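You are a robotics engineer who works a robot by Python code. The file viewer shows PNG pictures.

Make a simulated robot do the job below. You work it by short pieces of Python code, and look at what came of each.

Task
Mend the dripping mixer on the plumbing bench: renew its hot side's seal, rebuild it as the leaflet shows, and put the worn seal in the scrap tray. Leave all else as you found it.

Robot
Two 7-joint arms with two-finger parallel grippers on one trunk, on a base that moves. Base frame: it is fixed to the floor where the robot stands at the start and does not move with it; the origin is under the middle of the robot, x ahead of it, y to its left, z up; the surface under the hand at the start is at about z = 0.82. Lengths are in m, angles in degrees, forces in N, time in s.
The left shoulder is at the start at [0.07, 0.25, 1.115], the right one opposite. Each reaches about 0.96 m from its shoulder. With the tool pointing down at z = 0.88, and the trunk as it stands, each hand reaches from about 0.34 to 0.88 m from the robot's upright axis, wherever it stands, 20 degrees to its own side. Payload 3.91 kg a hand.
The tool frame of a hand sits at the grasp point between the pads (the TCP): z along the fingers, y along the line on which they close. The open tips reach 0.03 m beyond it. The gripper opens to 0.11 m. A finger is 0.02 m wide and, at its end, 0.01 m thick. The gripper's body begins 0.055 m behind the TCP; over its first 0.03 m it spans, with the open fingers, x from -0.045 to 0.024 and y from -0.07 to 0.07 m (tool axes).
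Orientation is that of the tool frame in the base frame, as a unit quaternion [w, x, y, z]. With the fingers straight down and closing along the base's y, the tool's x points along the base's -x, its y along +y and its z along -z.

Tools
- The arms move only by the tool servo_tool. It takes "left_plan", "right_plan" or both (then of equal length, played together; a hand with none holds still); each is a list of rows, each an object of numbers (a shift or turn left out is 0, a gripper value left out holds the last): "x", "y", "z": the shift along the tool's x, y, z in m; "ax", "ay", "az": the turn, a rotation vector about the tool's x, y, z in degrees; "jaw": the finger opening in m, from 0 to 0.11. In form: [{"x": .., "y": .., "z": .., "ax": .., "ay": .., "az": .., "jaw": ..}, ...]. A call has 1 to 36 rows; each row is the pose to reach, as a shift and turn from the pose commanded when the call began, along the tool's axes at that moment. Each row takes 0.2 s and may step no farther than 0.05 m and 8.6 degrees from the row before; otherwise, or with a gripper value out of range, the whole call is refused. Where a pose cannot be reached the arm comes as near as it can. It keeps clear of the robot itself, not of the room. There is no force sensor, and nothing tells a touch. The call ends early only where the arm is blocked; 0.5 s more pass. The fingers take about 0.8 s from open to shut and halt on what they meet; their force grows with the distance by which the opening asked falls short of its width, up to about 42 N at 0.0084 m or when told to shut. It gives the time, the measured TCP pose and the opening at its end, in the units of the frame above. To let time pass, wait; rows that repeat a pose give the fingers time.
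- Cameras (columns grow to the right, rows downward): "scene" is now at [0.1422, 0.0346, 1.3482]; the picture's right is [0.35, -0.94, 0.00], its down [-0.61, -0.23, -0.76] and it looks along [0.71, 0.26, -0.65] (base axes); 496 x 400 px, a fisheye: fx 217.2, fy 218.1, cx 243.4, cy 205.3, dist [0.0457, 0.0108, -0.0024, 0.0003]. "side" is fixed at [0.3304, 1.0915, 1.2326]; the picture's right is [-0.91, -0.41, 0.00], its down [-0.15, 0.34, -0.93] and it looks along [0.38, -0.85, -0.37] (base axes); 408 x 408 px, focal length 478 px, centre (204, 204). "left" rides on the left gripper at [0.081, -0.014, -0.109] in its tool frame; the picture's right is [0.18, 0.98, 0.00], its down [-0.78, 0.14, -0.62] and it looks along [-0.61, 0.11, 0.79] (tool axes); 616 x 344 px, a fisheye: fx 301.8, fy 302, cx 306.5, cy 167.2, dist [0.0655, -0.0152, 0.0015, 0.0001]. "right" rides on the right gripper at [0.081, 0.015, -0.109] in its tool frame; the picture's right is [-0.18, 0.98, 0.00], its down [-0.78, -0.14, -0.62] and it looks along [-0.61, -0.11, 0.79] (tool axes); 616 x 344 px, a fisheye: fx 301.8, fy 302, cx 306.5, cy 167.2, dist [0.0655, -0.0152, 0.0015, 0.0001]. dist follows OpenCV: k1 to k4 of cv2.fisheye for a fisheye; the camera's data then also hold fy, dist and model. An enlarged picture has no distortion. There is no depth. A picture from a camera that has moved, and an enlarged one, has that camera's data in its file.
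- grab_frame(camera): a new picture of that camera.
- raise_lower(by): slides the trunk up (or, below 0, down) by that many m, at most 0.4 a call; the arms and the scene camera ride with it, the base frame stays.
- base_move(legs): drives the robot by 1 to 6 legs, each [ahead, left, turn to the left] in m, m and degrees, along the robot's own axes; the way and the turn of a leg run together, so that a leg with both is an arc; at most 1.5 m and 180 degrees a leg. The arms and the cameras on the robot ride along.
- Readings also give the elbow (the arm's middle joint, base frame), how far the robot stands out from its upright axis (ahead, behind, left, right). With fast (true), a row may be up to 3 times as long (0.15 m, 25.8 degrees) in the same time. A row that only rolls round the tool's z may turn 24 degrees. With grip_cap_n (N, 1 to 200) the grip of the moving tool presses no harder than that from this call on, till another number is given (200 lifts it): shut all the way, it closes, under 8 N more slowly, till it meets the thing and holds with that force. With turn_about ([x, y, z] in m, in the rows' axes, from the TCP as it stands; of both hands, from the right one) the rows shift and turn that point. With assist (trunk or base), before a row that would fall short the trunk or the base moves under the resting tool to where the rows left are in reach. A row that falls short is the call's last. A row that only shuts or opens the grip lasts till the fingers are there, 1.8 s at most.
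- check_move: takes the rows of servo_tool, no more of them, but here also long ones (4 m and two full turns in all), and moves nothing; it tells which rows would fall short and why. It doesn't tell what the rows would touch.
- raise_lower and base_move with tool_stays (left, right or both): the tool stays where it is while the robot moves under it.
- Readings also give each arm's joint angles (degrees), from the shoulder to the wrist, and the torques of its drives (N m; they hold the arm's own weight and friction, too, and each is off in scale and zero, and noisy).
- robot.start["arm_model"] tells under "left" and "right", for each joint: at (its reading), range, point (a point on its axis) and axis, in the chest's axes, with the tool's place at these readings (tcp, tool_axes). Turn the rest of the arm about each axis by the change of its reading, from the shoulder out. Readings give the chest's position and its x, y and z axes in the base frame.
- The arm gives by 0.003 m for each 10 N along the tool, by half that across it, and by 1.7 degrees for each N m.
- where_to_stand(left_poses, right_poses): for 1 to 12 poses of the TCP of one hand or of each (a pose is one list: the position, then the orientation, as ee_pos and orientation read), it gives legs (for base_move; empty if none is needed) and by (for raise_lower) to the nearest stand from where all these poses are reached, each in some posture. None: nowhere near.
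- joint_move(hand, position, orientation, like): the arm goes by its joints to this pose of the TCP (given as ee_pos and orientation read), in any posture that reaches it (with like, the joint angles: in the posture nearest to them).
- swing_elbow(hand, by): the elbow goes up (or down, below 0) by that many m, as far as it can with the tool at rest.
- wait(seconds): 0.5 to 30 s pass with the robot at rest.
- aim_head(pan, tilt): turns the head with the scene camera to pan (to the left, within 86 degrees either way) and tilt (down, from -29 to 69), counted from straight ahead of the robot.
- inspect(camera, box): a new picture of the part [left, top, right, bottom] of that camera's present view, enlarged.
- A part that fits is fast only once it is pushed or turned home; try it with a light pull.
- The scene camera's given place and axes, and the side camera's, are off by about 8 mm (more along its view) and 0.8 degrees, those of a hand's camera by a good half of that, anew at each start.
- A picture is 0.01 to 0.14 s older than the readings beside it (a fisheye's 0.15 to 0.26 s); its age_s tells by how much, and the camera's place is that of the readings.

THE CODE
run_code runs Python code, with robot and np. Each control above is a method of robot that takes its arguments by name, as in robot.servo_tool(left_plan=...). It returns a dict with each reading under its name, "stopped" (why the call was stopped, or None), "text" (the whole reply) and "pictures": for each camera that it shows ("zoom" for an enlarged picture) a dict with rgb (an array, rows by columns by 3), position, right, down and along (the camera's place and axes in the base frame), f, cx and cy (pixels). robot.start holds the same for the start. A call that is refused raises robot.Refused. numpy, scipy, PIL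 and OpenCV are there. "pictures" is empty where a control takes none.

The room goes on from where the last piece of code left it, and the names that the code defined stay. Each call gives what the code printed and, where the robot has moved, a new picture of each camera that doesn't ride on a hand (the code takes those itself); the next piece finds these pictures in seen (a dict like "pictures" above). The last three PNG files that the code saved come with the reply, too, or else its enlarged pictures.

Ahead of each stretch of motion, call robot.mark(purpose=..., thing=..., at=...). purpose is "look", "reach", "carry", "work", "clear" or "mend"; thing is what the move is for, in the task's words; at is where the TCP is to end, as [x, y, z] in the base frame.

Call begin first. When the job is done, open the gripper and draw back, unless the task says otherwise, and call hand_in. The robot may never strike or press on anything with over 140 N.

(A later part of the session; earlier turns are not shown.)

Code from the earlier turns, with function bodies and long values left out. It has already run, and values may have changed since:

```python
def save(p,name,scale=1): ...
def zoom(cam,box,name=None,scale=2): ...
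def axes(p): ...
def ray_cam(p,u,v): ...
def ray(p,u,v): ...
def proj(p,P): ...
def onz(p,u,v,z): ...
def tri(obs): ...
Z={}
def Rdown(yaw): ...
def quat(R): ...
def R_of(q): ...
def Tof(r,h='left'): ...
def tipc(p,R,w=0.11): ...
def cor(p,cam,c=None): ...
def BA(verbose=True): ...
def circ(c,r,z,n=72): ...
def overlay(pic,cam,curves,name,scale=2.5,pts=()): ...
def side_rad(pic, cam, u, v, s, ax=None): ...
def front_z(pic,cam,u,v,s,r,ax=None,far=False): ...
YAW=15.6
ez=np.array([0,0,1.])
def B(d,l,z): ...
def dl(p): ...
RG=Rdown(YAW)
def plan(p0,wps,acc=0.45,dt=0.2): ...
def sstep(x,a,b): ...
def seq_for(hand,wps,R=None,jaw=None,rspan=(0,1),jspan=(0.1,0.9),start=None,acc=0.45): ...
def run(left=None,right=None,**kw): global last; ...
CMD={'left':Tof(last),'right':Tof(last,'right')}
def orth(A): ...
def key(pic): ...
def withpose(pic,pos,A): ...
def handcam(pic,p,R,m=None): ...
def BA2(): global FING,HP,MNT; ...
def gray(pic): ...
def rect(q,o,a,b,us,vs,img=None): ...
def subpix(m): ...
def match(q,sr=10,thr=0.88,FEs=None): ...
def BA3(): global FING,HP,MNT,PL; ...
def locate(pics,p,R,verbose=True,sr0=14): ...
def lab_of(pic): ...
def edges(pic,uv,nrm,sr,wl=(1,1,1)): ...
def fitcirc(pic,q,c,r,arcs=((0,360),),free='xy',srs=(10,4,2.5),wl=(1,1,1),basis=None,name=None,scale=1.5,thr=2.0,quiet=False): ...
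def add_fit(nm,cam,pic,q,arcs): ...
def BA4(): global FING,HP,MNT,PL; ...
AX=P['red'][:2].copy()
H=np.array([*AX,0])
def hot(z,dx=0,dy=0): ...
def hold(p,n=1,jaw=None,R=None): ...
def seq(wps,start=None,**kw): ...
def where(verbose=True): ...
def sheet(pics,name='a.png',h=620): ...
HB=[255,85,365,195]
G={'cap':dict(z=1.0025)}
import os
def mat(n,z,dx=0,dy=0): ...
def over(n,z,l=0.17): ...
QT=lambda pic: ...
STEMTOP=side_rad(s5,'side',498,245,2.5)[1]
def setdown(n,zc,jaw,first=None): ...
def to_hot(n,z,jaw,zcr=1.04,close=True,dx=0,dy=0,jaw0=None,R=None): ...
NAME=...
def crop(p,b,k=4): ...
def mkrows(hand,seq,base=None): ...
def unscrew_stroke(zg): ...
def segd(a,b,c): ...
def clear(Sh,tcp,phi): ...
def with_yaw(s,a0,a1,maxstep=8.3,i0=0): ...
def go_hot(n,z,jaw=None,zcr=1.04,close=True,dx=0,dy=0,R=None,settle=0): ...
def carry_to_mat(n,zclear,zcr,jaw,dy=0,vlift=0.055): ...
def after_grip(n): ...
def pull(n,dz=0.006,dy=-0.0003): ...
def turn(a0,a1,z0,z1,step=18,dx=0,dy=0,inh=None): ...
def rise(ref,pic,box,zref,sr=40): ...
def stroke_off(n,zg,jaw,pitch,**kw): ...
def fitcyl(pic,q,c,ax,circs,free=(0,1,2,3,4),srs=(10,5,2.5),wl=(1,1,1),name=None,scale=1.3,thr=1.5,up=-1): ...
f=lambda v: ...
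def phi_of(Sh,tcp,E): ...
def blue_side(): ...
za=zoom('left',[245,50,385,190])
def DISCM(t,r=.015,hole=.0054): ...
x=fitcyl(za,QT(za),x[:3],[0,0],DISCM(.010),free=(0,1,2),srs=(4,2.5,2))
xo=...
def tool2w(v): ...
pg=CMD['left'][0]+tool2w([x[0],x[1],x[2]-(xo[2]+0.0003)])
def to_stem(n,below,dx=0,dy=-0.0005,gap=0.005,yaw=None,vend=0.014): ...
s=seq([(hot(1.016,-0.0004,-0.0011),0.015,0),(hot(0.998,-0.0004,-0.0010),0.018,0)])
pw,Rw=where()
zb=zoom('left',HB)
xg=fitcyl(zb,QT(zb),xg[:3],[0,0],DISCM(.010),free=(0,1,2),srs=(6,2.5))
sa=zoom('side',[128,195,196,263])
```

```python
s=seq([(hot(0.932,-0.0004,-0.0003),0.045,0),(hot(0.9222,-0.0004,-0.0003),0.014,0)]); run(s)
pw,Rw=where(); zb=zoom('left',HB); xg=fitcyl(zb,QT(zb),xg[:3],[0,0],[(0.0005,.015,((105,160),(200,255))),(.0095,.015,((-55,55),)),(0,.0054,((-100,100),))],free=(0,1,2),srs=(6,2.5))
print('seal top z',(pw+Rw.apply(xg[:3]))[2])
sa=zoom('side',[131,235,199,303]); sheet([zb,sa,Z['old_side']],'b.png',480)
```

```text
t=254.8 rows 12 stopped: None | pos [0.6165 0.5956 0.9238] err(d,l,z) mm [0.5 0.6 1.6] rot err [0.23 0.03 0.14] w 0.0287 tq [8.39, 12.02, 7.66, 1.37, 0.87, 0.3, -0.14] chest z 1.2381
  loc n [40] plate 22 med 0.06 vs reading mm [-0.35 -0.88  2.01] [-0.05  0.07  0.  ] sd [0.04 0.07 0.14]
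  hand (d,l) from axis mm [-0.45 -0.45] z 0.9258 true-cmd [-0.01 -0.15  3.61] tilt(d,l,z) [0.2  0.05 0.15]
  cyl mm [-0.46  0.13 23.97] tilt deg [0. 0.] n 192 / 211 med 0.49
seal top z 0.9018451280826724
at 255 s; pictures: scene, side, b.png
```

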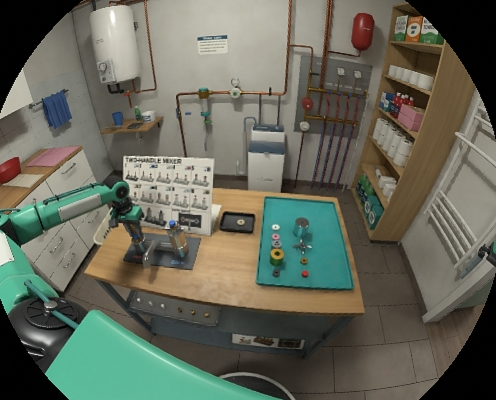

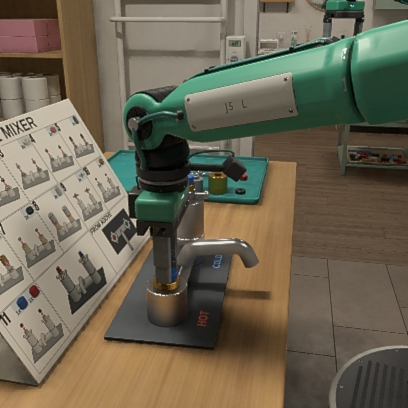

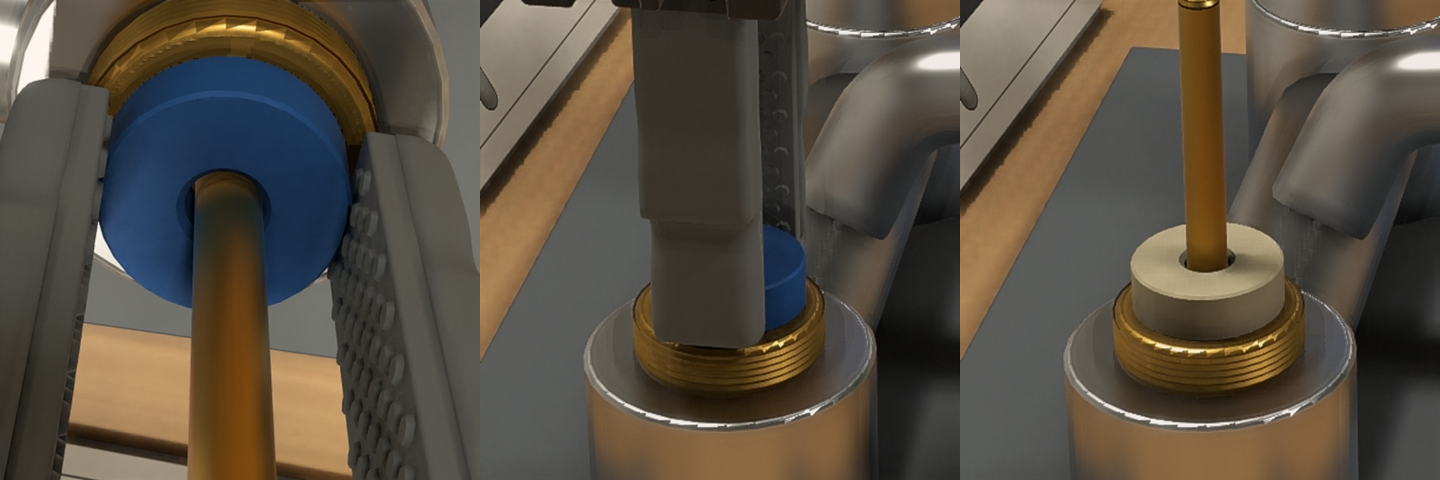

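```python
def release(n,z,jaw,dx=0,dy=0,R=None):
    robot.mark(purpose='clear',thing=NAME[n],at=list(H+ez*1.04))
    run(hold(hot(z,dx,dy),1,None,R=R)+hold(hot(z,dx,dy),1,jaw,R=R))
def go_mat(n,tgt,jaw=None,zcr=1.04,close=True,yaw0=None,hover=0):
    p=CMD['left'][0]
    robot.mark(purpose='reach',thing=NAME[n],at=list(tgt))
    ztop=max(tgt[2]+0.075,0.945)
    s=seq([(np.array([p[0],p[1],zcr]),0.12,0.018),(over(n,zcr),0.24,0.08),(np.array([tgt[0],tgt[1],ztop]),0.24,0.04),(tgt+ez*(0.012+hover),0.1,0),(tgt+ez*hover,0.018,0)],jaw=jaw,jspan=(0.3,1))
    if yaw0 is not None: k=len(s); s=s[:2]+with_yaw(s[2:k-3],yaw0,0)+[(q_,RG,j) for q_,R_,j in s[k-3:]]
    if close: s+=hold(s[-1][0],1,0.0)
    ck=robot.check_move(left_plan=mkrows('left',s))['text']; assert 'every row' in ck,ck
    r=run(s); print('  elbow',r['left_elbow'])
release('new',0.9243,0.046,dx=-0.0004,dy=0.0002)
zb=zoom('left',HB)
# where the parts were left, seen from the hand at release
for n,t in(('white',.009),('pink',.009)):
    for k in('pic0','pic1','pic2'):
        print(n,k,end=' '); G[n]['x'+k[-1]]=fitcyl(G[n][k],QT(G[n][k]),[0,0,.0225],[0,0],[(0.0005,.015,((105,160),(200,255))),(t-.0005,.015,((-55,55),)),(0,.0054,((-100,100),))],free=(0,1,2),srs=(15,6,2.5))
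sheet([zb],'b.png',400)
```

```text
t=255.5 rows 2 stopped: None | pos [0.6167 0.5951 0.9238] err(d,l,z) mm [ 0.6 -0.4 -0.5] rot err [0.1  0.13 0.03] w 0.0456 tq [10.74, 15.72, 9.27, 0.73, 0.1, -0.05, -0.03] chest z 1.238
white pic0   cyl mm [-0.66 -0.07 22.9 ] tilt deg [0. 0.] n 206 / 211 med 0.74
white pic1   cyl mm [-0.66  0.04 22.65] tilt deg [0. 0.] n 208 / 211 med 0.55
white pic2   cyl mm [-0.97  0.39 23.16] tilt deg [0. 0.] n 210 / 211 med 0.52
pink pic0   cyl mm [-0.07 -0.09 23.75] tilt deg [0. 0.] n 207 / 211 med 0.67
pink pic1   cyl mm [-0.17  0.04 23.68] tilt deg [0. 0.] n 209 / 211 med 0.66
pink pic2   cyl mm [-0.55  0.2  23.13] tilt deg [0. 0.] n 211 / 211 med 0.62
at 256 s; pictures: scene, side, b.png
```

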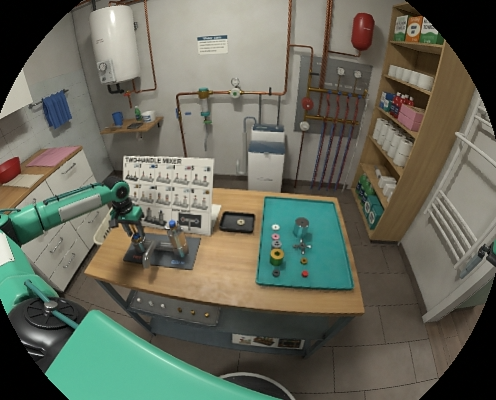

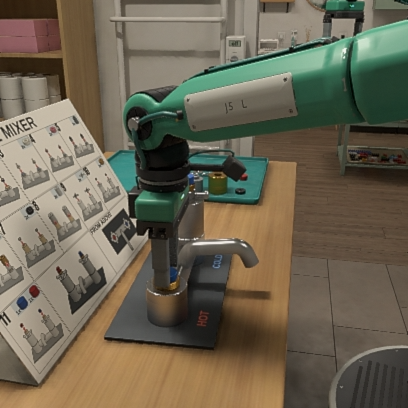

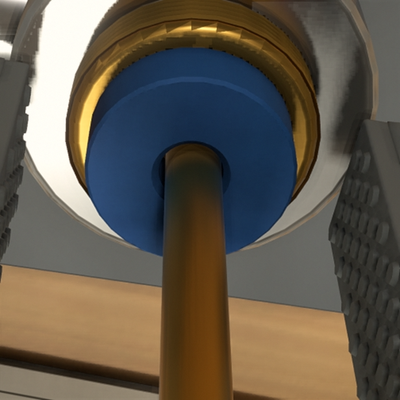

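```python
def DM(t,r=.015,hole=.0054): return [(0.0005,r,((105,160),(200,255))),(t-.0005,r,((-55,55),)),(0,hole,((0,360),))]
MODEL=dict(white=DM(.009),pink=DM(.009))
def fetch(n,jaw,hover,xtop,yaw0=None,dz=0.0003,box=[245,45,385,195]):
    tgt=G[n]['matcmd']+ez*dz
    go_mat(n,tgt,jaw=jaw,close=False,hover=hover,yaw0=yaw0)
    za=zoom('left',box); x0=np.array(xtop)+[0,0,hover+0.001]
    x=fitcyl(za,QT(za),x0,[0,0],MODEL[n],free=(0,1,2),srs=(14,7,3),name='f0.png')
    if np.abs(x[:3]-x0).max()>0.004:
        sheet(['/tmp/f0.png'],'b.png',500); raise RuntimeError('part not where expected')
    pg=tgt+RG.apply([x[0],x[1],0]); print('  correction mm',(x[:2]*1e3).round(2))
    s=seq([(pg+ez*0.005,0.05,0),(pg,0.02,0)]); s+=hold(pg,1,0.0); run(s)
    G[n]['pic3']=zb=zoom('left',G[n].get('box',HB)); G[n]['x3']=fitcyl(zb,QT(zb),[0,0,xtop[2]],[0,0],MODEL[n],free=(0,1,2),srs=(14,6,2.5),name='f1.png')
    sheet(['/tmp/f0.png','/tmp/f1.png'],'b.png',420); os.remove('/tmp/f0.png'); os.remove('/tmp/f1.png')
fetch('white',0.046,0.016,G['white']['x2'][:3])
```

```text
t=261.3 rows 24 stopped: None | pos [0.9028 0.1319 0.8721] err(d,l,z) mm [ 0.  -0.7 -1.6] rot err [0.1  0.13 0.27] w 0.0456 tq [29.38, 0.84, 6.85, 3.8, 0.26, -0.03, -0.08] chest z 1.236
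  elbow [0.5864, 0.3298, 1.0965]
  cyl mm [-0.75  1.11 39.05] tilt deg [0. 0.] n 289 / 291 med 0.85
  correction mm [-0.75  1.11]
t=263.4 rows 4 stopped: None | pos [0.903  0.1324 0.8561] err(d,l,z) mm [-0.4 -1.4 -1.6] rot err [0.08 0.24 0.27] w 0.0286 tq [30.29, 0.33, 6.48, 3.68, 0.23, -0.07, -0.07] chest z 1.236
  cyl mm [ 0.43  0.08 22.46] tilt deg [0. 0.] n 273 / 291 med 0.91
at 263 s; pictures: scene, side, b.png
```

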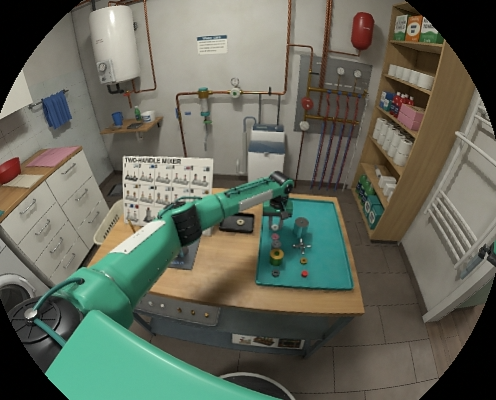

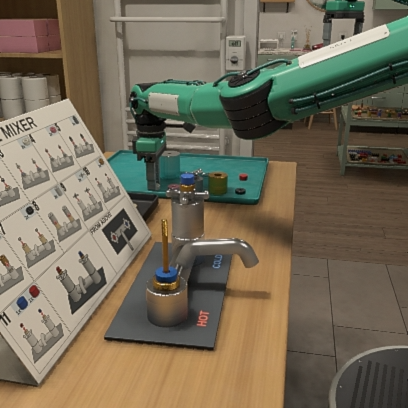

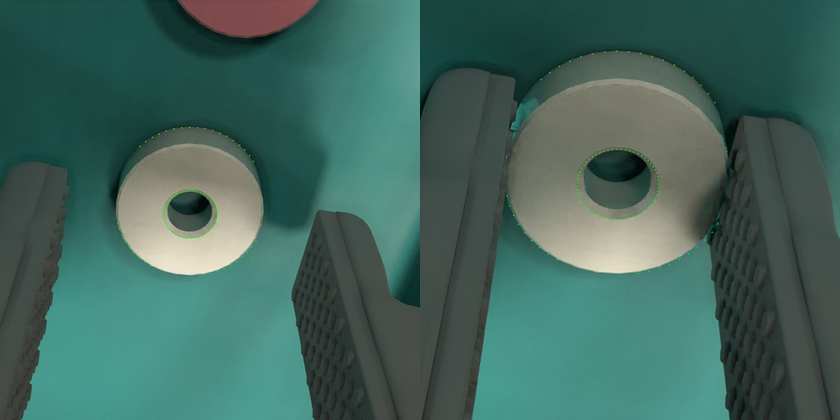

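```python
def hand_target(n,k0='x0',k3='x3'):
    p0,_=G[n]['pose']; d0=dl(p0-H)[0]; x0,x3=G[n][k0],G[n][k3]
    return d0+(x3[0]-x0[0]), p0[2]+(x3[2]-x0[2])
def insert(n,hd,zseat,below,press=0.0028,gap=0.005,enter=0.012,slow=0.007,v=0.045):
    G[n]['zseat']=zseat
    to_stem(n,below,dx=hd,dy=-0.0004,gap=gap)
    pw,Rw=where(); e=dl(pw-H)[:2]-[hd,0]
    assert np.abs(e).max()<0.002,e
    c=np.clip(-0.4*e,-0.0005,0.0005); z1=STEMTOP+below-enter
    r=run(seq([(hot(z1,hd+c[0],-0.0003+c[1]),0.02,0)]))
    if r['left_ee_pos'][2]-z1>0.0025: raise RuntimeError('did not enter')
    s=seq([(hot(zseat+slow,hd,0),v,0),(hot(zseat-press,hd,0),0.014,0)]); s+=hold(s[-1][0],1); run(s)
    pw,Rw=where(); print('  above seat mm %.2f'%((pw[2]-zseat)*1e3)); return pw,Rw
hd,zs_=hand_target('white'); print(hd,zs_)
insert('white',hd,zs_,zs_-0.9001)
zb=zoom('left',HB); sa=zoom('side',[131,235,199,303]); sheet([zb,sa],'b.png',480)
```

```text
0.0006713163624690397 0.9308027042786886
t=268.7 rows 22 stopped: None | pos [0.6166 0.5949 1.015 ] err(d,l,z) mm [-0.6  0.   0.3] rot err [-0.03  0.23  0.27] w 0.0286 tq [10.24, 13.91, 9.67, 0.34, 0.24, 0.0, -0.11] chest z 1.2395
  elbow [0.248, 0.6488, 1.2309] [53.5, 88.1, -57.6, 100.1, 88.1, -86.3, 27.5]
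  loc n [60] plate 17 med 0.03 vs reading mm [ 0.57  0.89 -0.28] [ 0.1   0.06 -0.07] sd [0.14 0.14 0.13]
  hand (d,l) from axis mm [0.82 0.3 ] z 1.0147 true-cmd [-0.04  0.72  0.01] tilt(d,l,z) [0.14 0.26 0.2 ]
t=270.0 rows 5 stopped: None | pos [0.6155 0.5967 0.9983] err(d,l,z) mm [-1.2  2.1  0.6] rot err [0.1  0.13 0.27] w 0.0286 tq [10.03, 14.25, 9.28, 0.88, 0.58, -0.02, -0.06] chest z 1.2395
t=272.5 rows 12 stopped: None | pos [0.6165 0.5952 0.9309] err(d,l,z) mm [-0.7 -0.1  2.9] rot err [0.1  0.13 0.27] w 0.0286 tq [7.15, 12.77, 6.54, 0.48, 0.39, 0.19, -0.15] chest z 1.2393
  loc n [43] plate 22 med 0.07 vs reading mm [ 0.79 -0.16  0.95] [ 0.09 -0.02 -0.07] sd [0.05 0.07 0.14]
  hand (d,l) from axis mm [ 0.74 -0.45] z 0.9318 true-cmd [ 0.18 -0.42  3.84] tilt(d,l,z) [0.21 0.06 0.2 ]
  above seat mm 1.04
at 273 s; pictures: scene, side, b.png
```

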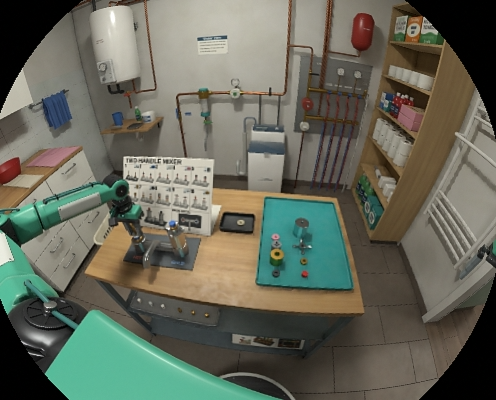

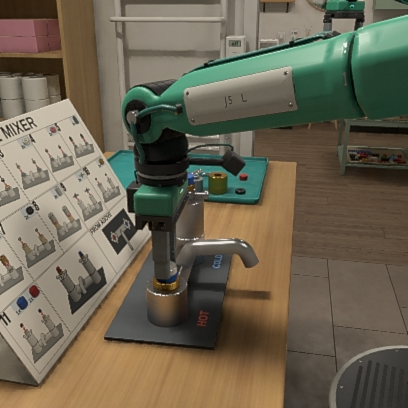

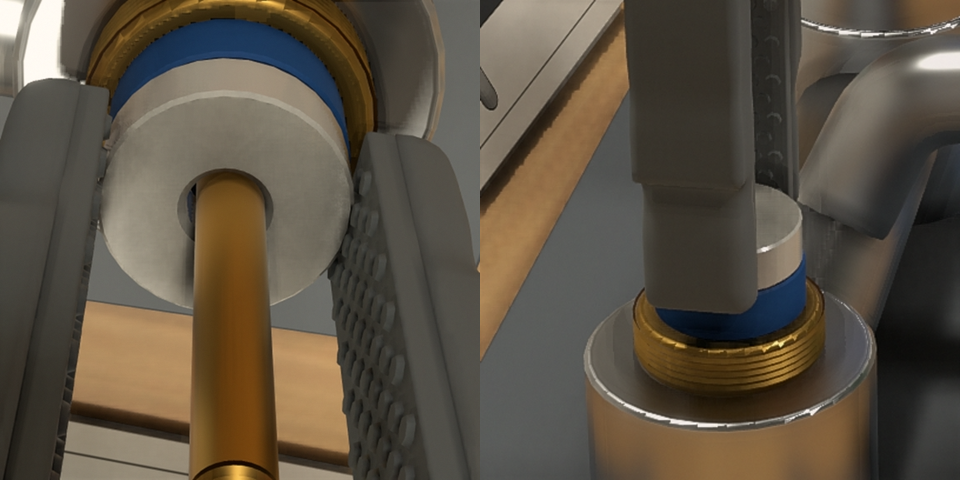

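```python
release('white',zs_+0.0002,0.046,dx=hd,dy=0.0005)
fetch('pink',0.046,0.016,G['pink']['x2'][:3],dz=0.0005)
sa=zoom('side',[131,235,199,303]); sheet([sa,Z['discs_side']],'c.png',560)
qs=cor(sa,'side'); fitcirc(sa,qs,[*AX,0.9087],.015,arcs=((-150,-85),(-40,30),(60,180)),free='xyz' if False else 'z',srs=(6,3,2))
fitcirc(Z['discs_side'],qs,[*AX,0.9174],.015,arcs=((-150,-85),(-40,30),(60,180)),free='z',srs=(6,3,2))
```

```text
t=273.3 rows 2 stopped: None | pos [0.6177 0.5957 0.9304] err(d,l,z) mm [ 0.6 -0.4 -0.6] rot err [0.2  0.26 0.27] w 0.0458 tq [10.85, 15.83, 9.26, 0.69, 0.31, 0.05, -0.13] chest z 1.24
t=278.9 rows 23 stopped: None | pos [0.8531 0.119  0.8736] err(d,l,z) mm [-1.3  0.2 -0.8] rot err [0.21 0.14 0.27] w 0.0458 tq [27.9, 1.13, 7.8, 3.73, 0.3, 0.11, -0.13] chest z 1.2389
  elbow [0.569, 0.3612, 1.0784]
  cyl mm [-0.85  1.09 39.52] tilt deg [0. 0.] n 291 / 291 med 1.03
  correction mm [-0.85  1.09]
t=280.7 rows 4 stopped: None | pos [0.8536 0.1212 0.8574] err(d,l,z) mm [-1.1  1.1 -1. ] rot err [0.08 0.24 0.27] w 0.0285 tq [28.71, 0.66, 7.43, 3.68, 0.24, -0.08, -0.11] chest z 1.239
  cyl mm [ 1.38  0.03 23.01] tilt deg [0. 0.] n 284 / 291 med 1.0
  circ mm [616.47 595.27 908.76  15.  ] n 128 / 128 med 0.4
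  circ mm [616.47 595.27 917.24  15.  ] n 124 / 128 med 0.19
at 281 s; pictures: scene, side, b.png, c.png
```

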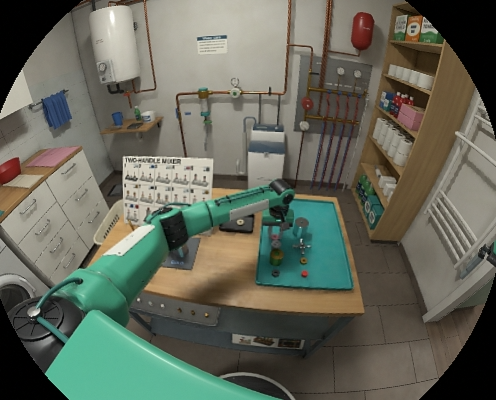

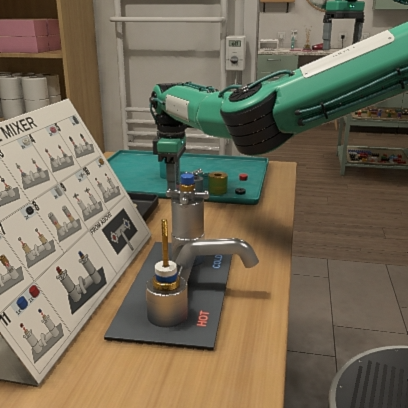

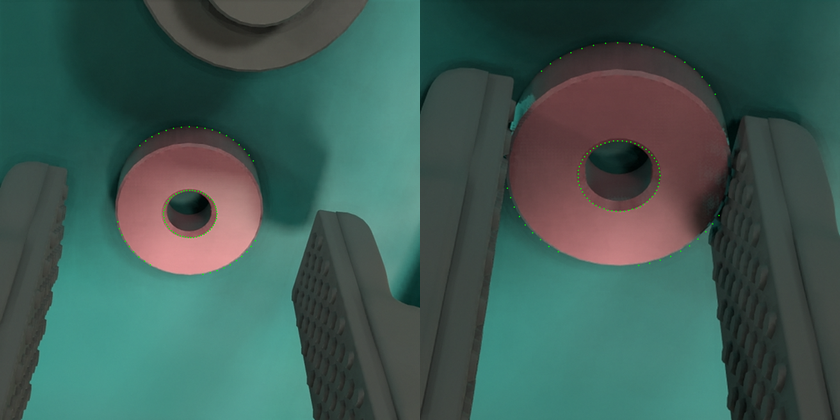

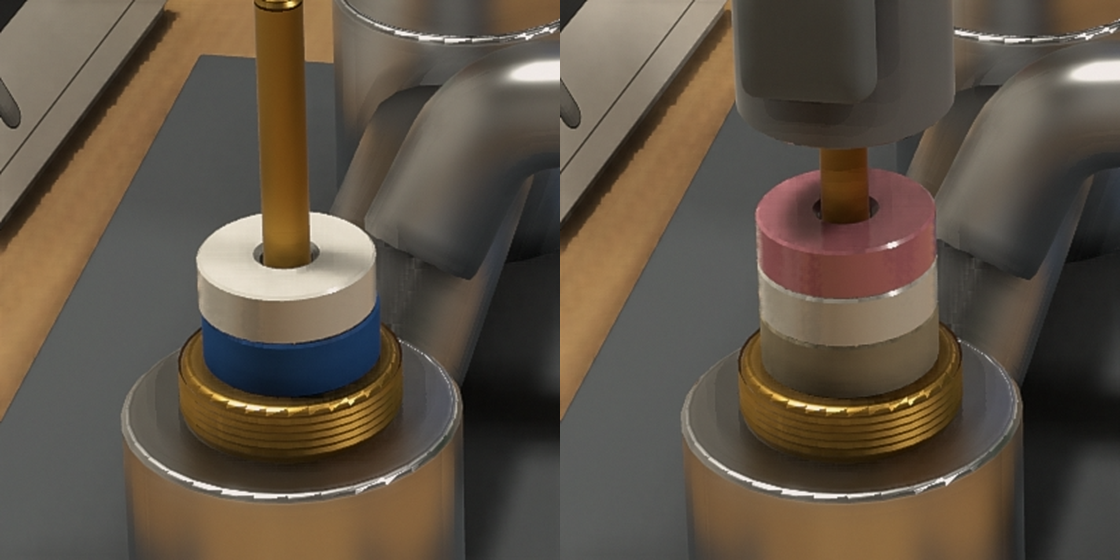

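```python
_,zs_=hand_target('pink'); hd=G['pink']['x3'][0]; print(hd,zs_)
insert('pink',hd,zs_,zs_-0.9091)
zb=zoom('left',HB); sa=zoom('side',[131,235,199,303]); sheet([zb,sa],'b.png',420)
n='cart'
MODEL['cart']=[(0,.0045,((0,360),)),(0.0003,.009,((110,250),)),(0.0083,.018,((-50,50),(110,150),(210,250)))]
for k in('pic1','pic2'):
    G[n]['x'+k[-1]]=fitcyl(G[n][k],QT(G[n][k]),[0,0,.0045],[0,0],MODEL[n],free=(0,1,2),srs=(15,6,2.5),name=k+'.png')
G[n]['x0']=fitcyl(G[n]['pic0'],QT(G[n]['pic0']),[0,0,.0045],[0,0],[(0,.0045,((-90,90),)),(0.0003,.009,((100,140),(220,260))),(0.0083,.018,((-50,50),(110,150),(210,250)))],free=(0,1,2),srs=(15,6,2.5),name='pic0.png')
sheet(['/tmp/pic0.png','/tmp/pic1.png','/tmp/pic2.png'],'c.png',520)
for k in range(3): os.remove('/tmp/pic%d.png'%k)
```

```text
0.001377662038238427 0.9404933498477838
t=285.8 rows 21 stopped: None | pos [0.617  0.5949 1.0158] err(d,l,z) mm [-1.  -0.1  0.4] rot err [-0.02  0.11  0.14] w 0.0285 tq [11.2, 13.11, 9.9, 0.51, 0.18, -0.11, -0.11] chest z 1.237
  elbow [0.2486, 0.6484, 1.2305] [53.5, 88.1, -57.1, 100.0, 88.2, -86.7, 27.4]
  loc n [60] plate 17 med 0.03 vs reading mm [0.14 0.78 0.  ] [0.04 0.02 0.01] sd [0.14 0.14 0.13]
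  hand (d,l) from axis mm [0.76 0.21] z 1.0158 true-cmd [-0.76  0.42  0.41] tilt(d,l,z) [0.06 0.12 0.15]
t=287.1 rows 5 stopped: None | pos [0.6174 0.5951 0.998 ] err(d,l,z) mm [-0.8 -0.  -0.4] rot err [-0.02  0.11  0.14] w 0.0285 tq [10.72, 13.47, 9.82, 0.59, 0.28, 0.12, -0.08] chest z 1.2371
t=289.4 rows 11 stopped: None | pos [0.6171 0.5942 0.9413] err(d,l,z) mm [-1.1 -1.2  3.6] rot err [0.11 0.02 0.14] w 0.0285 tq [8.19, 12.61, 6.62, 0.55, 0.3, 0.08, -0.09] chest z 1.2385
  loc n [48] plate 22 med 0.06 vs reading mm [0.49 1.05 0.27] [-0.04  0.06  0.03] sd [0.05 0.07 0.11]
  hand (d,l) from axis mm [ 1.08 -0.33] z 0.9416 true-cmd [-0.2  -0.4   3.87] tilt(d,l,z) [0.09 0.05 0.17]
  above seat mm 1.07
  cyl mm [0.1  0.05 4.1 ] tilt deg [0. 0.] n 340 / 340 med 0.34
  cyl mm [-0.01 -0.5   3.89] tilt deg [0. 0.] n 340 / 340 med 0.33
  cyl mm [-1.77  0.36  6.38] tilt deg [0. 0.] n 217 / 220 med 0.53
at 289 s; pictures: scene, side, b.png, c.png
```

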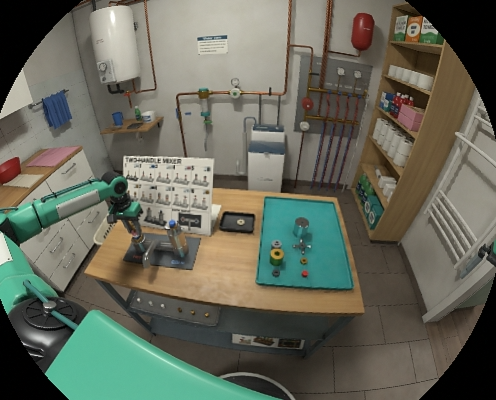

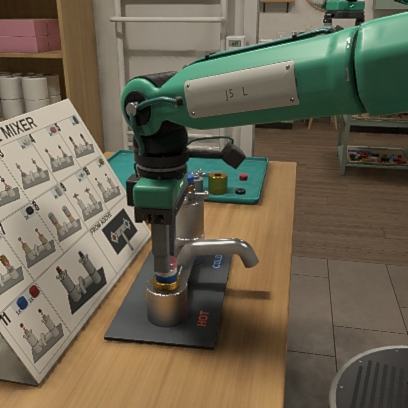

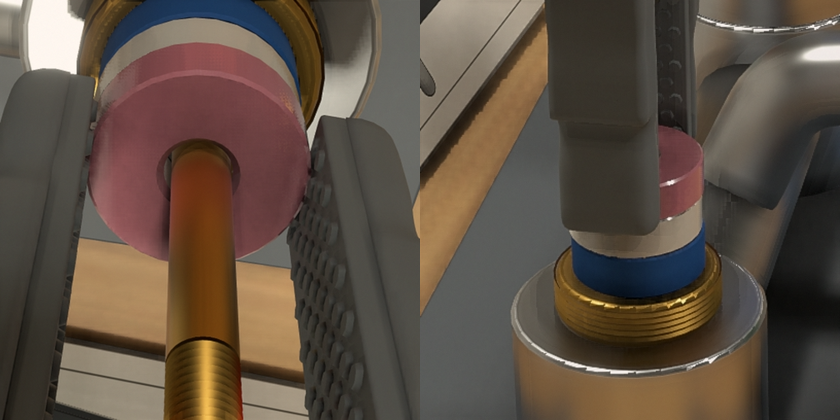

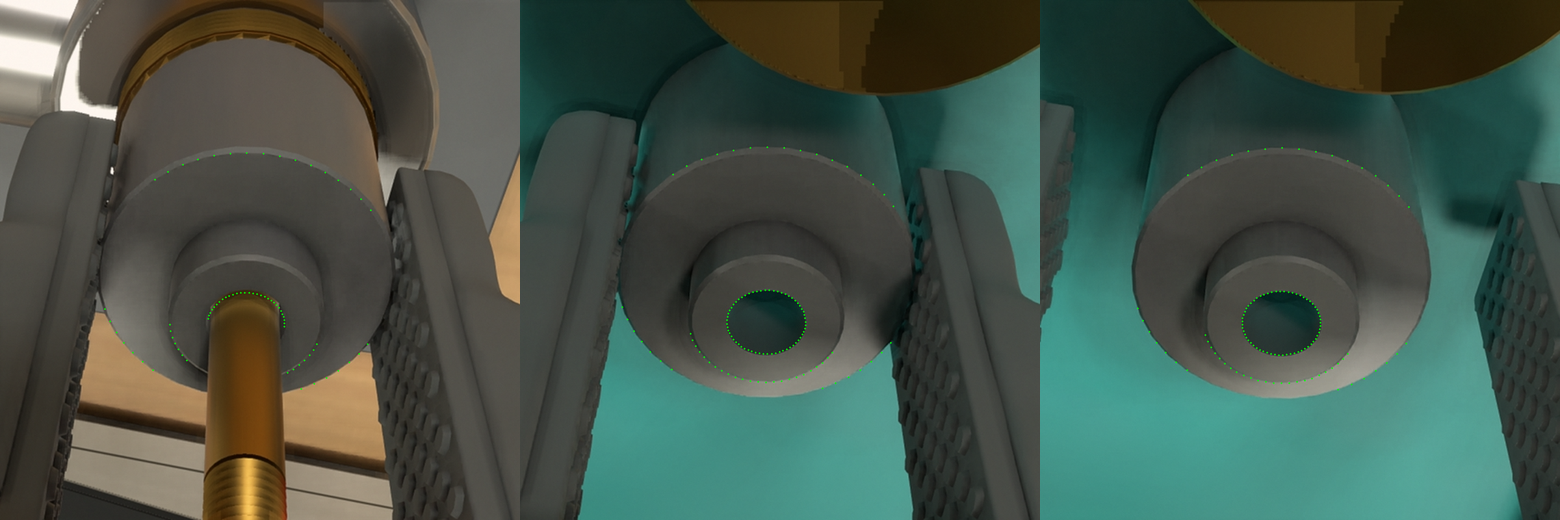

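```python
release('pink',zs_+0.0004,0.046,dx=hd,dy=0.0004)
G['cart']['x0']=G['cart']['x1']
fetch('cart',0.054,0.024,G['cart']['x2'][:3],dz=0.0004)
sa=zoom('side',[131,235,199,303]); sheet([sa,Z['discs_side']],'c.png',480)
fitcirc(sa,qs,[*AX,0.9174],.015,arcs=((-150,-85),(-40,30),(60,180)),free='z',srs=(6,3,2))
```

```text
t=290.2 rows 2 stopped: None | pos [0.6171 0.5943 0.941 ] err(d,l,z) mm [-1.  -1.5  0.1] rot err [0.1  0.13 0.14] w 0.0458 tq [11.35, 15.62, 9.38, 0.72, 0.32, 0.04, -0.09] chest z 1.2391
t=295.5 rows 22 stopped: None | pos [0.8019 0.1043 0.8915] err(d,l,z) mm [ 0.4 -0.2 -2.1] rot err [0.1  0.13 0.14] w 0.0538 tq [26.17, 1.31, 8.67, 3.81, 0.34, 0.09, -0.15] chest z 1.2379
  elbow [0.5548, 0.3916, 1.0768]
  cyl mm [-0.19  1.01 28.78] tilt deg [0. 0.] n 340 / 340 med 0.43
  correction mm [-0.19  1.01]
t=297.5 rows 5 stopped: None | pos [0.7998 0.1045 0.8691] err(d,l,z) mm [-1.7 -0.4 -0.5] rot err [0.32 0.16 0.14] w 0.0349 tq [26.59, 0.66, 8.38, 3.73, 0.31, -0.03, -0.11] chest z 1.2379
  cyl mm [-0.99  0.33  7.58] tilt deg [0. 0.] n 339 / 340 med 0.69
  circ mm [616.47 595.27 917.46  15.  ] n 128 / 128 med 0.63
at 298 s; pictures: scene, side, b.png, c.png
```

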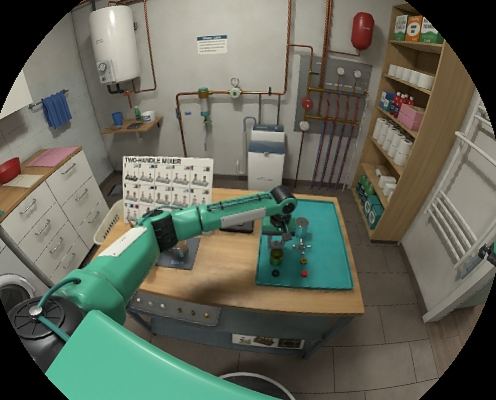

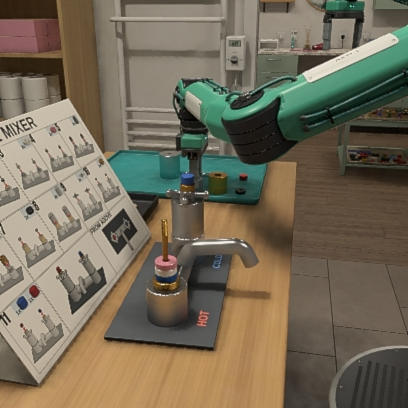

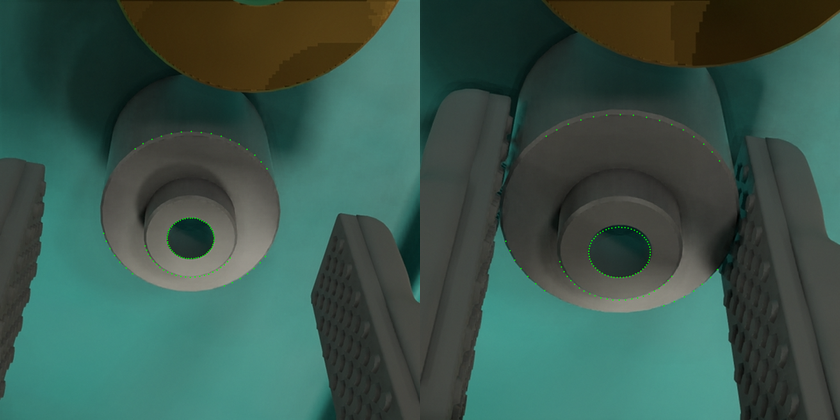

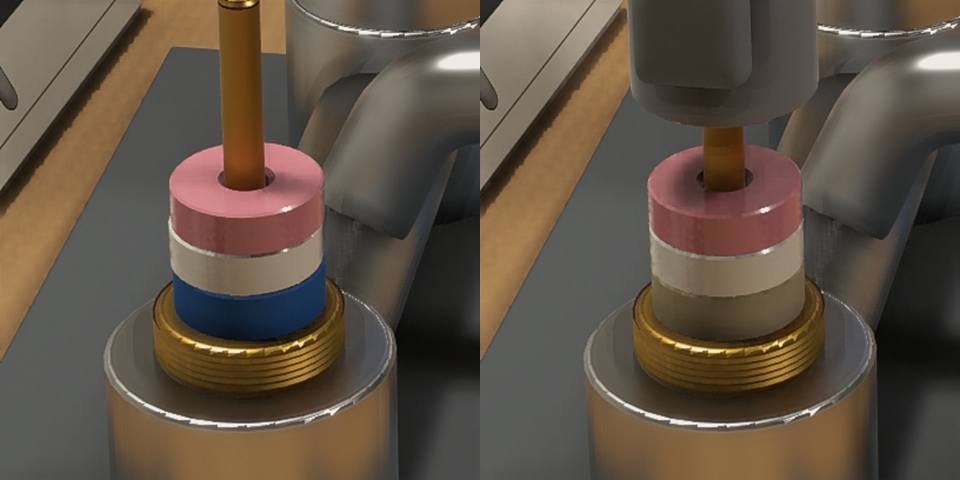

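```python
n='cart'; HOLE=[(0,.0045,((0,360),))]
for k in('pic1','pic3'):
    fitcyl(G[n][k],QT(G[n][k]),[0.0005,0,.0044],[0,0],HOLE,free=(0,1,2),srs=(15,6,2.5))
    G[n]['x'+k[-1]]=fitcyl(G[n][k],QT(G[n][k]),[0.0005,0,.0044],[0,0],HOLE,free=(0,1),srs=(15,6,2.5))
    fitcyl(G[n][k],QT(G[n][k]),G[n]['x'+k[-1]][:3],[0,0],MODEL[n],free=(0,1,2),srs=(2.5,2))
sheet([G[n]['pic1'],G[n]['pic3']],'b.png',616)
```

```text
cyl mm [ 1.47 -0.19  2.  ] tilt deg [0. 0.] n 180 / 180 med 0.07
  cyl mm [-0.14  0.16  4.4 ] tilt deg [0. 0.] n 180 / 180 med 0.88
  cyl mm [0.11 0.05 4.09] tilt deg [0. 0.] n 340 / 340 med 0.34
  cyl mm [ 2.22 -0.17  3.25] tilt deg [0. 0.] n 180 / 180 med 0.11
  cyl mm [ 1.45 -0.01  4.4 ] tilt deg [0. 0.] n 180 / 180 med 0.38
  cyl mm [0.86 0.06 5.36] tilt deg [0. 0.] n 340 / 340 med 0.33
at 298 s; pictures: b.png
```

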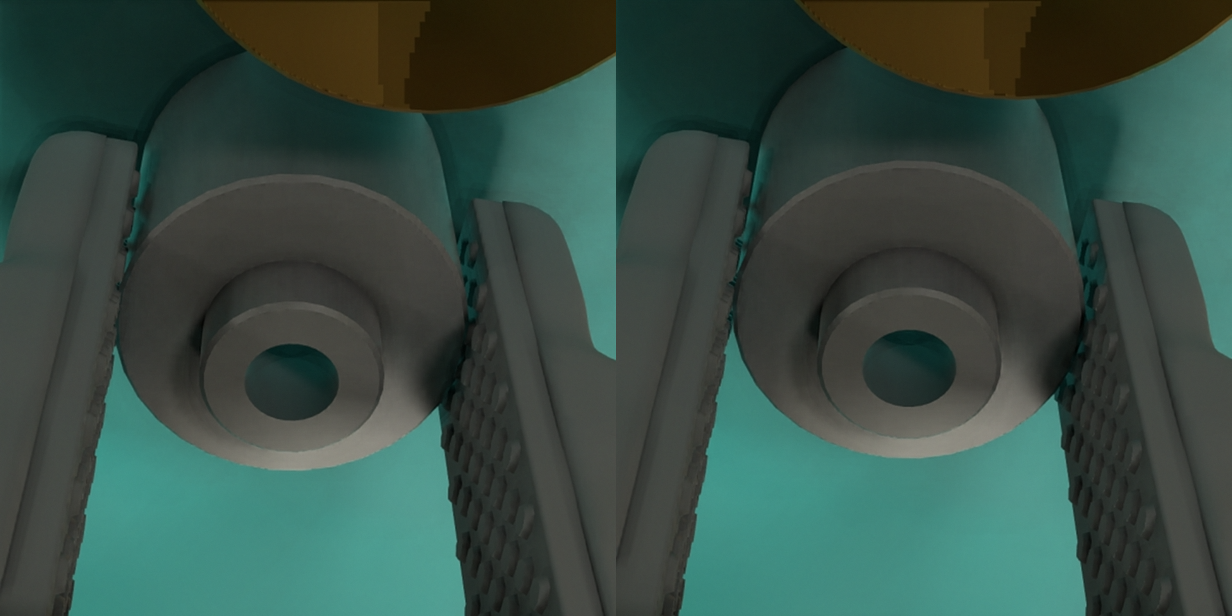

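```python
def insert2(n,hd,zseat,below,zhov,stages,press=0.0028,vlast=0.025,dy0=-0.0004,dyend=0.0001,yaw=None):
    G[n]['zseat']=zseat
    to_stem(n,below,dx=hd,dy=dy0,gap=zhov-STEMTOP-below,yaw=yaw)
    if yaw is None:
        pw,Rw=where(); e=dl(pw-H)[:2]-[hd,0]; assert np.abs(e).max()<0.002,e
    else: e=np.zeros(2)
    c=np.clip(-0.4*e,-0.0005,0.0005)
    for i,wps in enumerate(stages):
        k=1 if i==0 else 0
        r=run(seq([(hot(z,hd+c[0]*k,(-0.0002+c[1])*k),v,0) for z,v in wps]))
        if r['left_ee_pos'][2]-wps[-1][0]>0.0025: raise RuntimeError('held up')
    s=seq([(hot(zseat+0.005,hd,dyend),vlast,0),(hot(zseat-press,hd,dyend),0.014,0)]); s+=hold(s[-1][0],1); run(s)
    pw,Rw=where(); print('  above seat mm %.2f'%((pw[2]-zseat)*1e3)); return pw,Rw
hd=0.0010; zs_=0.9348
insert2('cart',hd,zs_,0.0447,1.001,[[(0.985,0.02)],[(0.967,0.045),(0.956,0.018)]])
zb=zoom('left',G['cart']['box']); sa=zoom('side',[131,235,199,303]); sheet([zb,sa,Z['cart_side']],'b.png',480)
```

```text
t=303.2 rows 24 stopped: None | pos [0.617  0.5952 1.0003] err(d,l,z) mm [-0.5  0.2 -0.7] rot err [0.1  0.13 0.14] w 0.0349 tq [11.37, 13.29, 9.87, 0.41, 0.18, -0.1, -0.08] chest z 1.2358
  elbow [0.2532, 0.6495, 1.23] [53.1, 87.9, -58.6, 99.9, 87.7, -84.8, 27.5]
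  loc n [53] plate 20 med 0.04 vs reading mm [-0.02  1.1   0.91] [ 0.   -0.03  0.06] sd [0.1  0.12 0.14]
  hand (d,l) from axis mm [0.77 0.85] z 1.0012 true-cmd [-0.56  1.15  0.21] tilt(d,l,z) [0.12 0.07 0.2 ]
t=304.6 rows 5 stopped: None | pos [0.6172 0.5948 0.9859] err(d,l,z) mm [-0.5 -0.1  0.9] rot err [0.1  0.13 0.14] w 0.0349 tq [10.45, 13.37, 9.24, -0.17, 0.16, 0.12, -0.12] chest z 1.2358
t=306.1 rows 6 stopped: None | pos [0.6172 0.594  0.956 ] err(d,l,z) mm [-0.6 -1.4  0. ] rot err [0.1  0.13 0.14] w 0.0349 tq [10.8, 14.47, 9.52, 0.61, 0.24, 0.05, -0.08] chest z 1.2358
t=307.8 rows 8 stopped: None | pos [0.6168 0.5956 0.9334] err(d,l,z) mm [-0.6  0.1  1.4] rot err [0.21 0.14 0.14] w 0.0349 tq [8.58, 12.96, 7.5, 0.65, 0.32, 0.15, -0.06] chest z 1.2378
  loc n [43] plate 22 med 0.06 vs reading mm [ 0.98 -0.42  1.4 ] [-0.08 -0.07  0.05] sd [0.05 0.07 0.12]
  hand (d,l) from axis mm [ 1.24 -0.44] z 0.9348 true-cmd [ 0.38 -0.46  2.8 ] tilt(d,l,z) [0.15 0.04 0.19]
  above seat mm 0.00
at 308 s; pictures: scene, side, b.png
```

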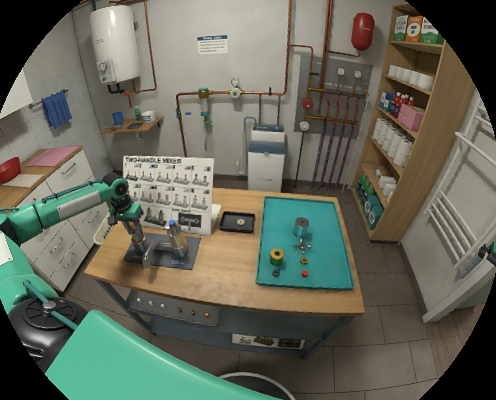

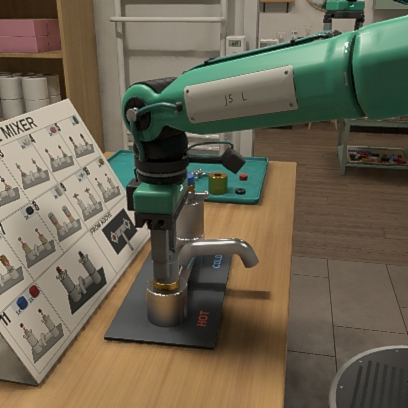

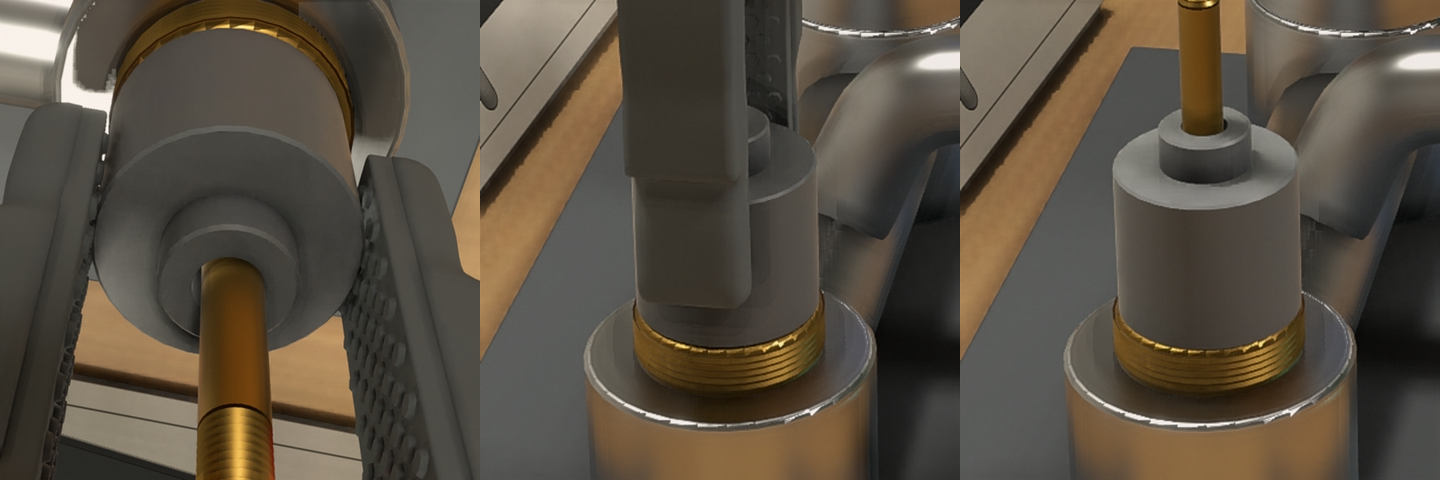

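```python
release('cart',zs_,0.054,dx=hd-0.0002,dy=0.0005)
n='bonnet'
MODEL[n]=[(0.0006,.0235,((105,160),(200,255))),(0.0434,.0235,((-50,50),)),(0,.0098,((-100,100),))]
for k in('pic0','pic2'):
    G[n]['x'+k[-1]]=fitcyl(G[n][k],QT(G[n][k]),[-0.0005,0,.009 if k=='pic0' else .0105],[0,0],MODEL[n],free=(0,1,2),srs=(10,5,2.5))
    fitcyl(G[n][k],QT(G[n][k]),G[n]['x'+k[-1]][:3],[0,0],MODEL[n],srs=(3,2.5))
def fetch(n,jaw,hover,xtop,yaw0=None,dz=0.0003,box=[245,45,385,195],bias=0.0008,**kw):
    tgt=G[n]['matcmd']+ez*dz
    go_mat(n,tgt,jaw=jaw,close=False,hover=hover,yaw0=yaw0)
    za=zoom('left',box); x0=np.array(xtop)+[0,0,hover+0.0005]
    x=fitcyl(za,QT(za),x0,[0,0],MODEL[n],free=(0,1,2),srs=(12,6,3),name='f0.png')
    if np.abs(x[:3]-x0).max()>0.004:
        sheet(['/tmp/f0.png'],'b.png',500); raise RuntimeError('part not where expected')
    pg=tgt+RG.apply([x[0]+bias,x[1]*0.7,0]); print('  correction mm',(x[:2]*1e3).round(2))
    s=seq([(pg+ez*0.005,0.05,0),(pg,0.02,0)]); s+=hold(pg,1,0.0); run(s,**kw)
    G[n]['pic3']=zb=zoom('left',G[n].get('box',HB)); G[n]['x3']=fitcyl(zb,QT(zb),[0,0,xtop[2]],[0,0],MODEL[n],free=(0,1,2),srs=(12,6,2.5),name='f1.png')
    sheet(['/tmp/f0.png','/tmp/f1.png'],'b.png',520); os.remove('/tmp/f0.png'); os.remove('/tmp/f1.png')
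xt=G[n]['x2'][:3].copy(); xt[2]-=0.007
fetch(n,0.066,0.033,xt,dz=-0.007,box=[235,35,395,195],grip_cap_n=34)
fitcyl(G[n]['pic3'],QT(G[n]['pic3']),G[n]['x3'][:3],[0,0],MODEL[n],srs=(3,2.5))
sa=zoom('side',[131,235,199,303]); sheet([sa,Z['cart_side']],'c.png',480)
```

```text
t=308.5 rows 2 stopped: None | pos [0.6171 0.5955 0.9333] err(d,l,z) mm [-0.1 -0.5 -1.5] rot err [0.2  0.26 0.14] w 0.054 tq [10.53, 15.76, 9.51, 1.09, 0.31, 0.04, -0.05] chest z 1.2364
  cyl mm [-0.92 -0.01  8.7 ] tilt deg [0. 0.] n 205 / 206 med 0.4
  cyl mm [-1.01  0.06  8.82] tilt deg [ 0.13 -0.18] n 205 / 206 med 0.34
  cyl mm [-1.11  0.65 12.9 ] tilt deg [0. 0.] n 206 / 206 med 0.34
  cyl mm [-0.86  0.6  12.46] tilt deg [-0.29 -0.32] n 206 / 206 med 0.23
t=313.8 rows 22 stopped: None | pos [0.7479 0.0888 0.9057] err(d,l,z) mm [-0.8 -0.6 -0.9] rot err [0.23 0.03 0.14] w 0.0658 tq [25.08, 1.85, 8.41, 3.51, 0.31, -0.07, -0.1] chest z 1.2376
  elbow [0.5486, 0.4047, 1.0746]
  cyl mm [-2.13  1.61 38.09] tilt deg [0. 0.] n 206 / 206 med 0.21
  correction mm [-2.13  1.61]
t=316.0 rows 6 stopped: None | pos [0.7499 0.0911 0.8722] err(d,l,z) mm [ 0.4 -0.  -1.4] rot err [0.2  0.26 0.14] w 0.0458 tq [25.04, 1.15, 8.53, 3.79, 0.19, 0.08, -0.17] chest z 1.2377
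  cyl mm [0.71 0.03 4.2 ] tilt deg [0. 0.] n 206 / 206 med 0.51
  cyl mm [0.67 0.06 4.24] tilt deg [ 0.19 -0.14] n 206 / 206 med 0.23
at 316 s; pictures: scene, side, b.png, c.png
```

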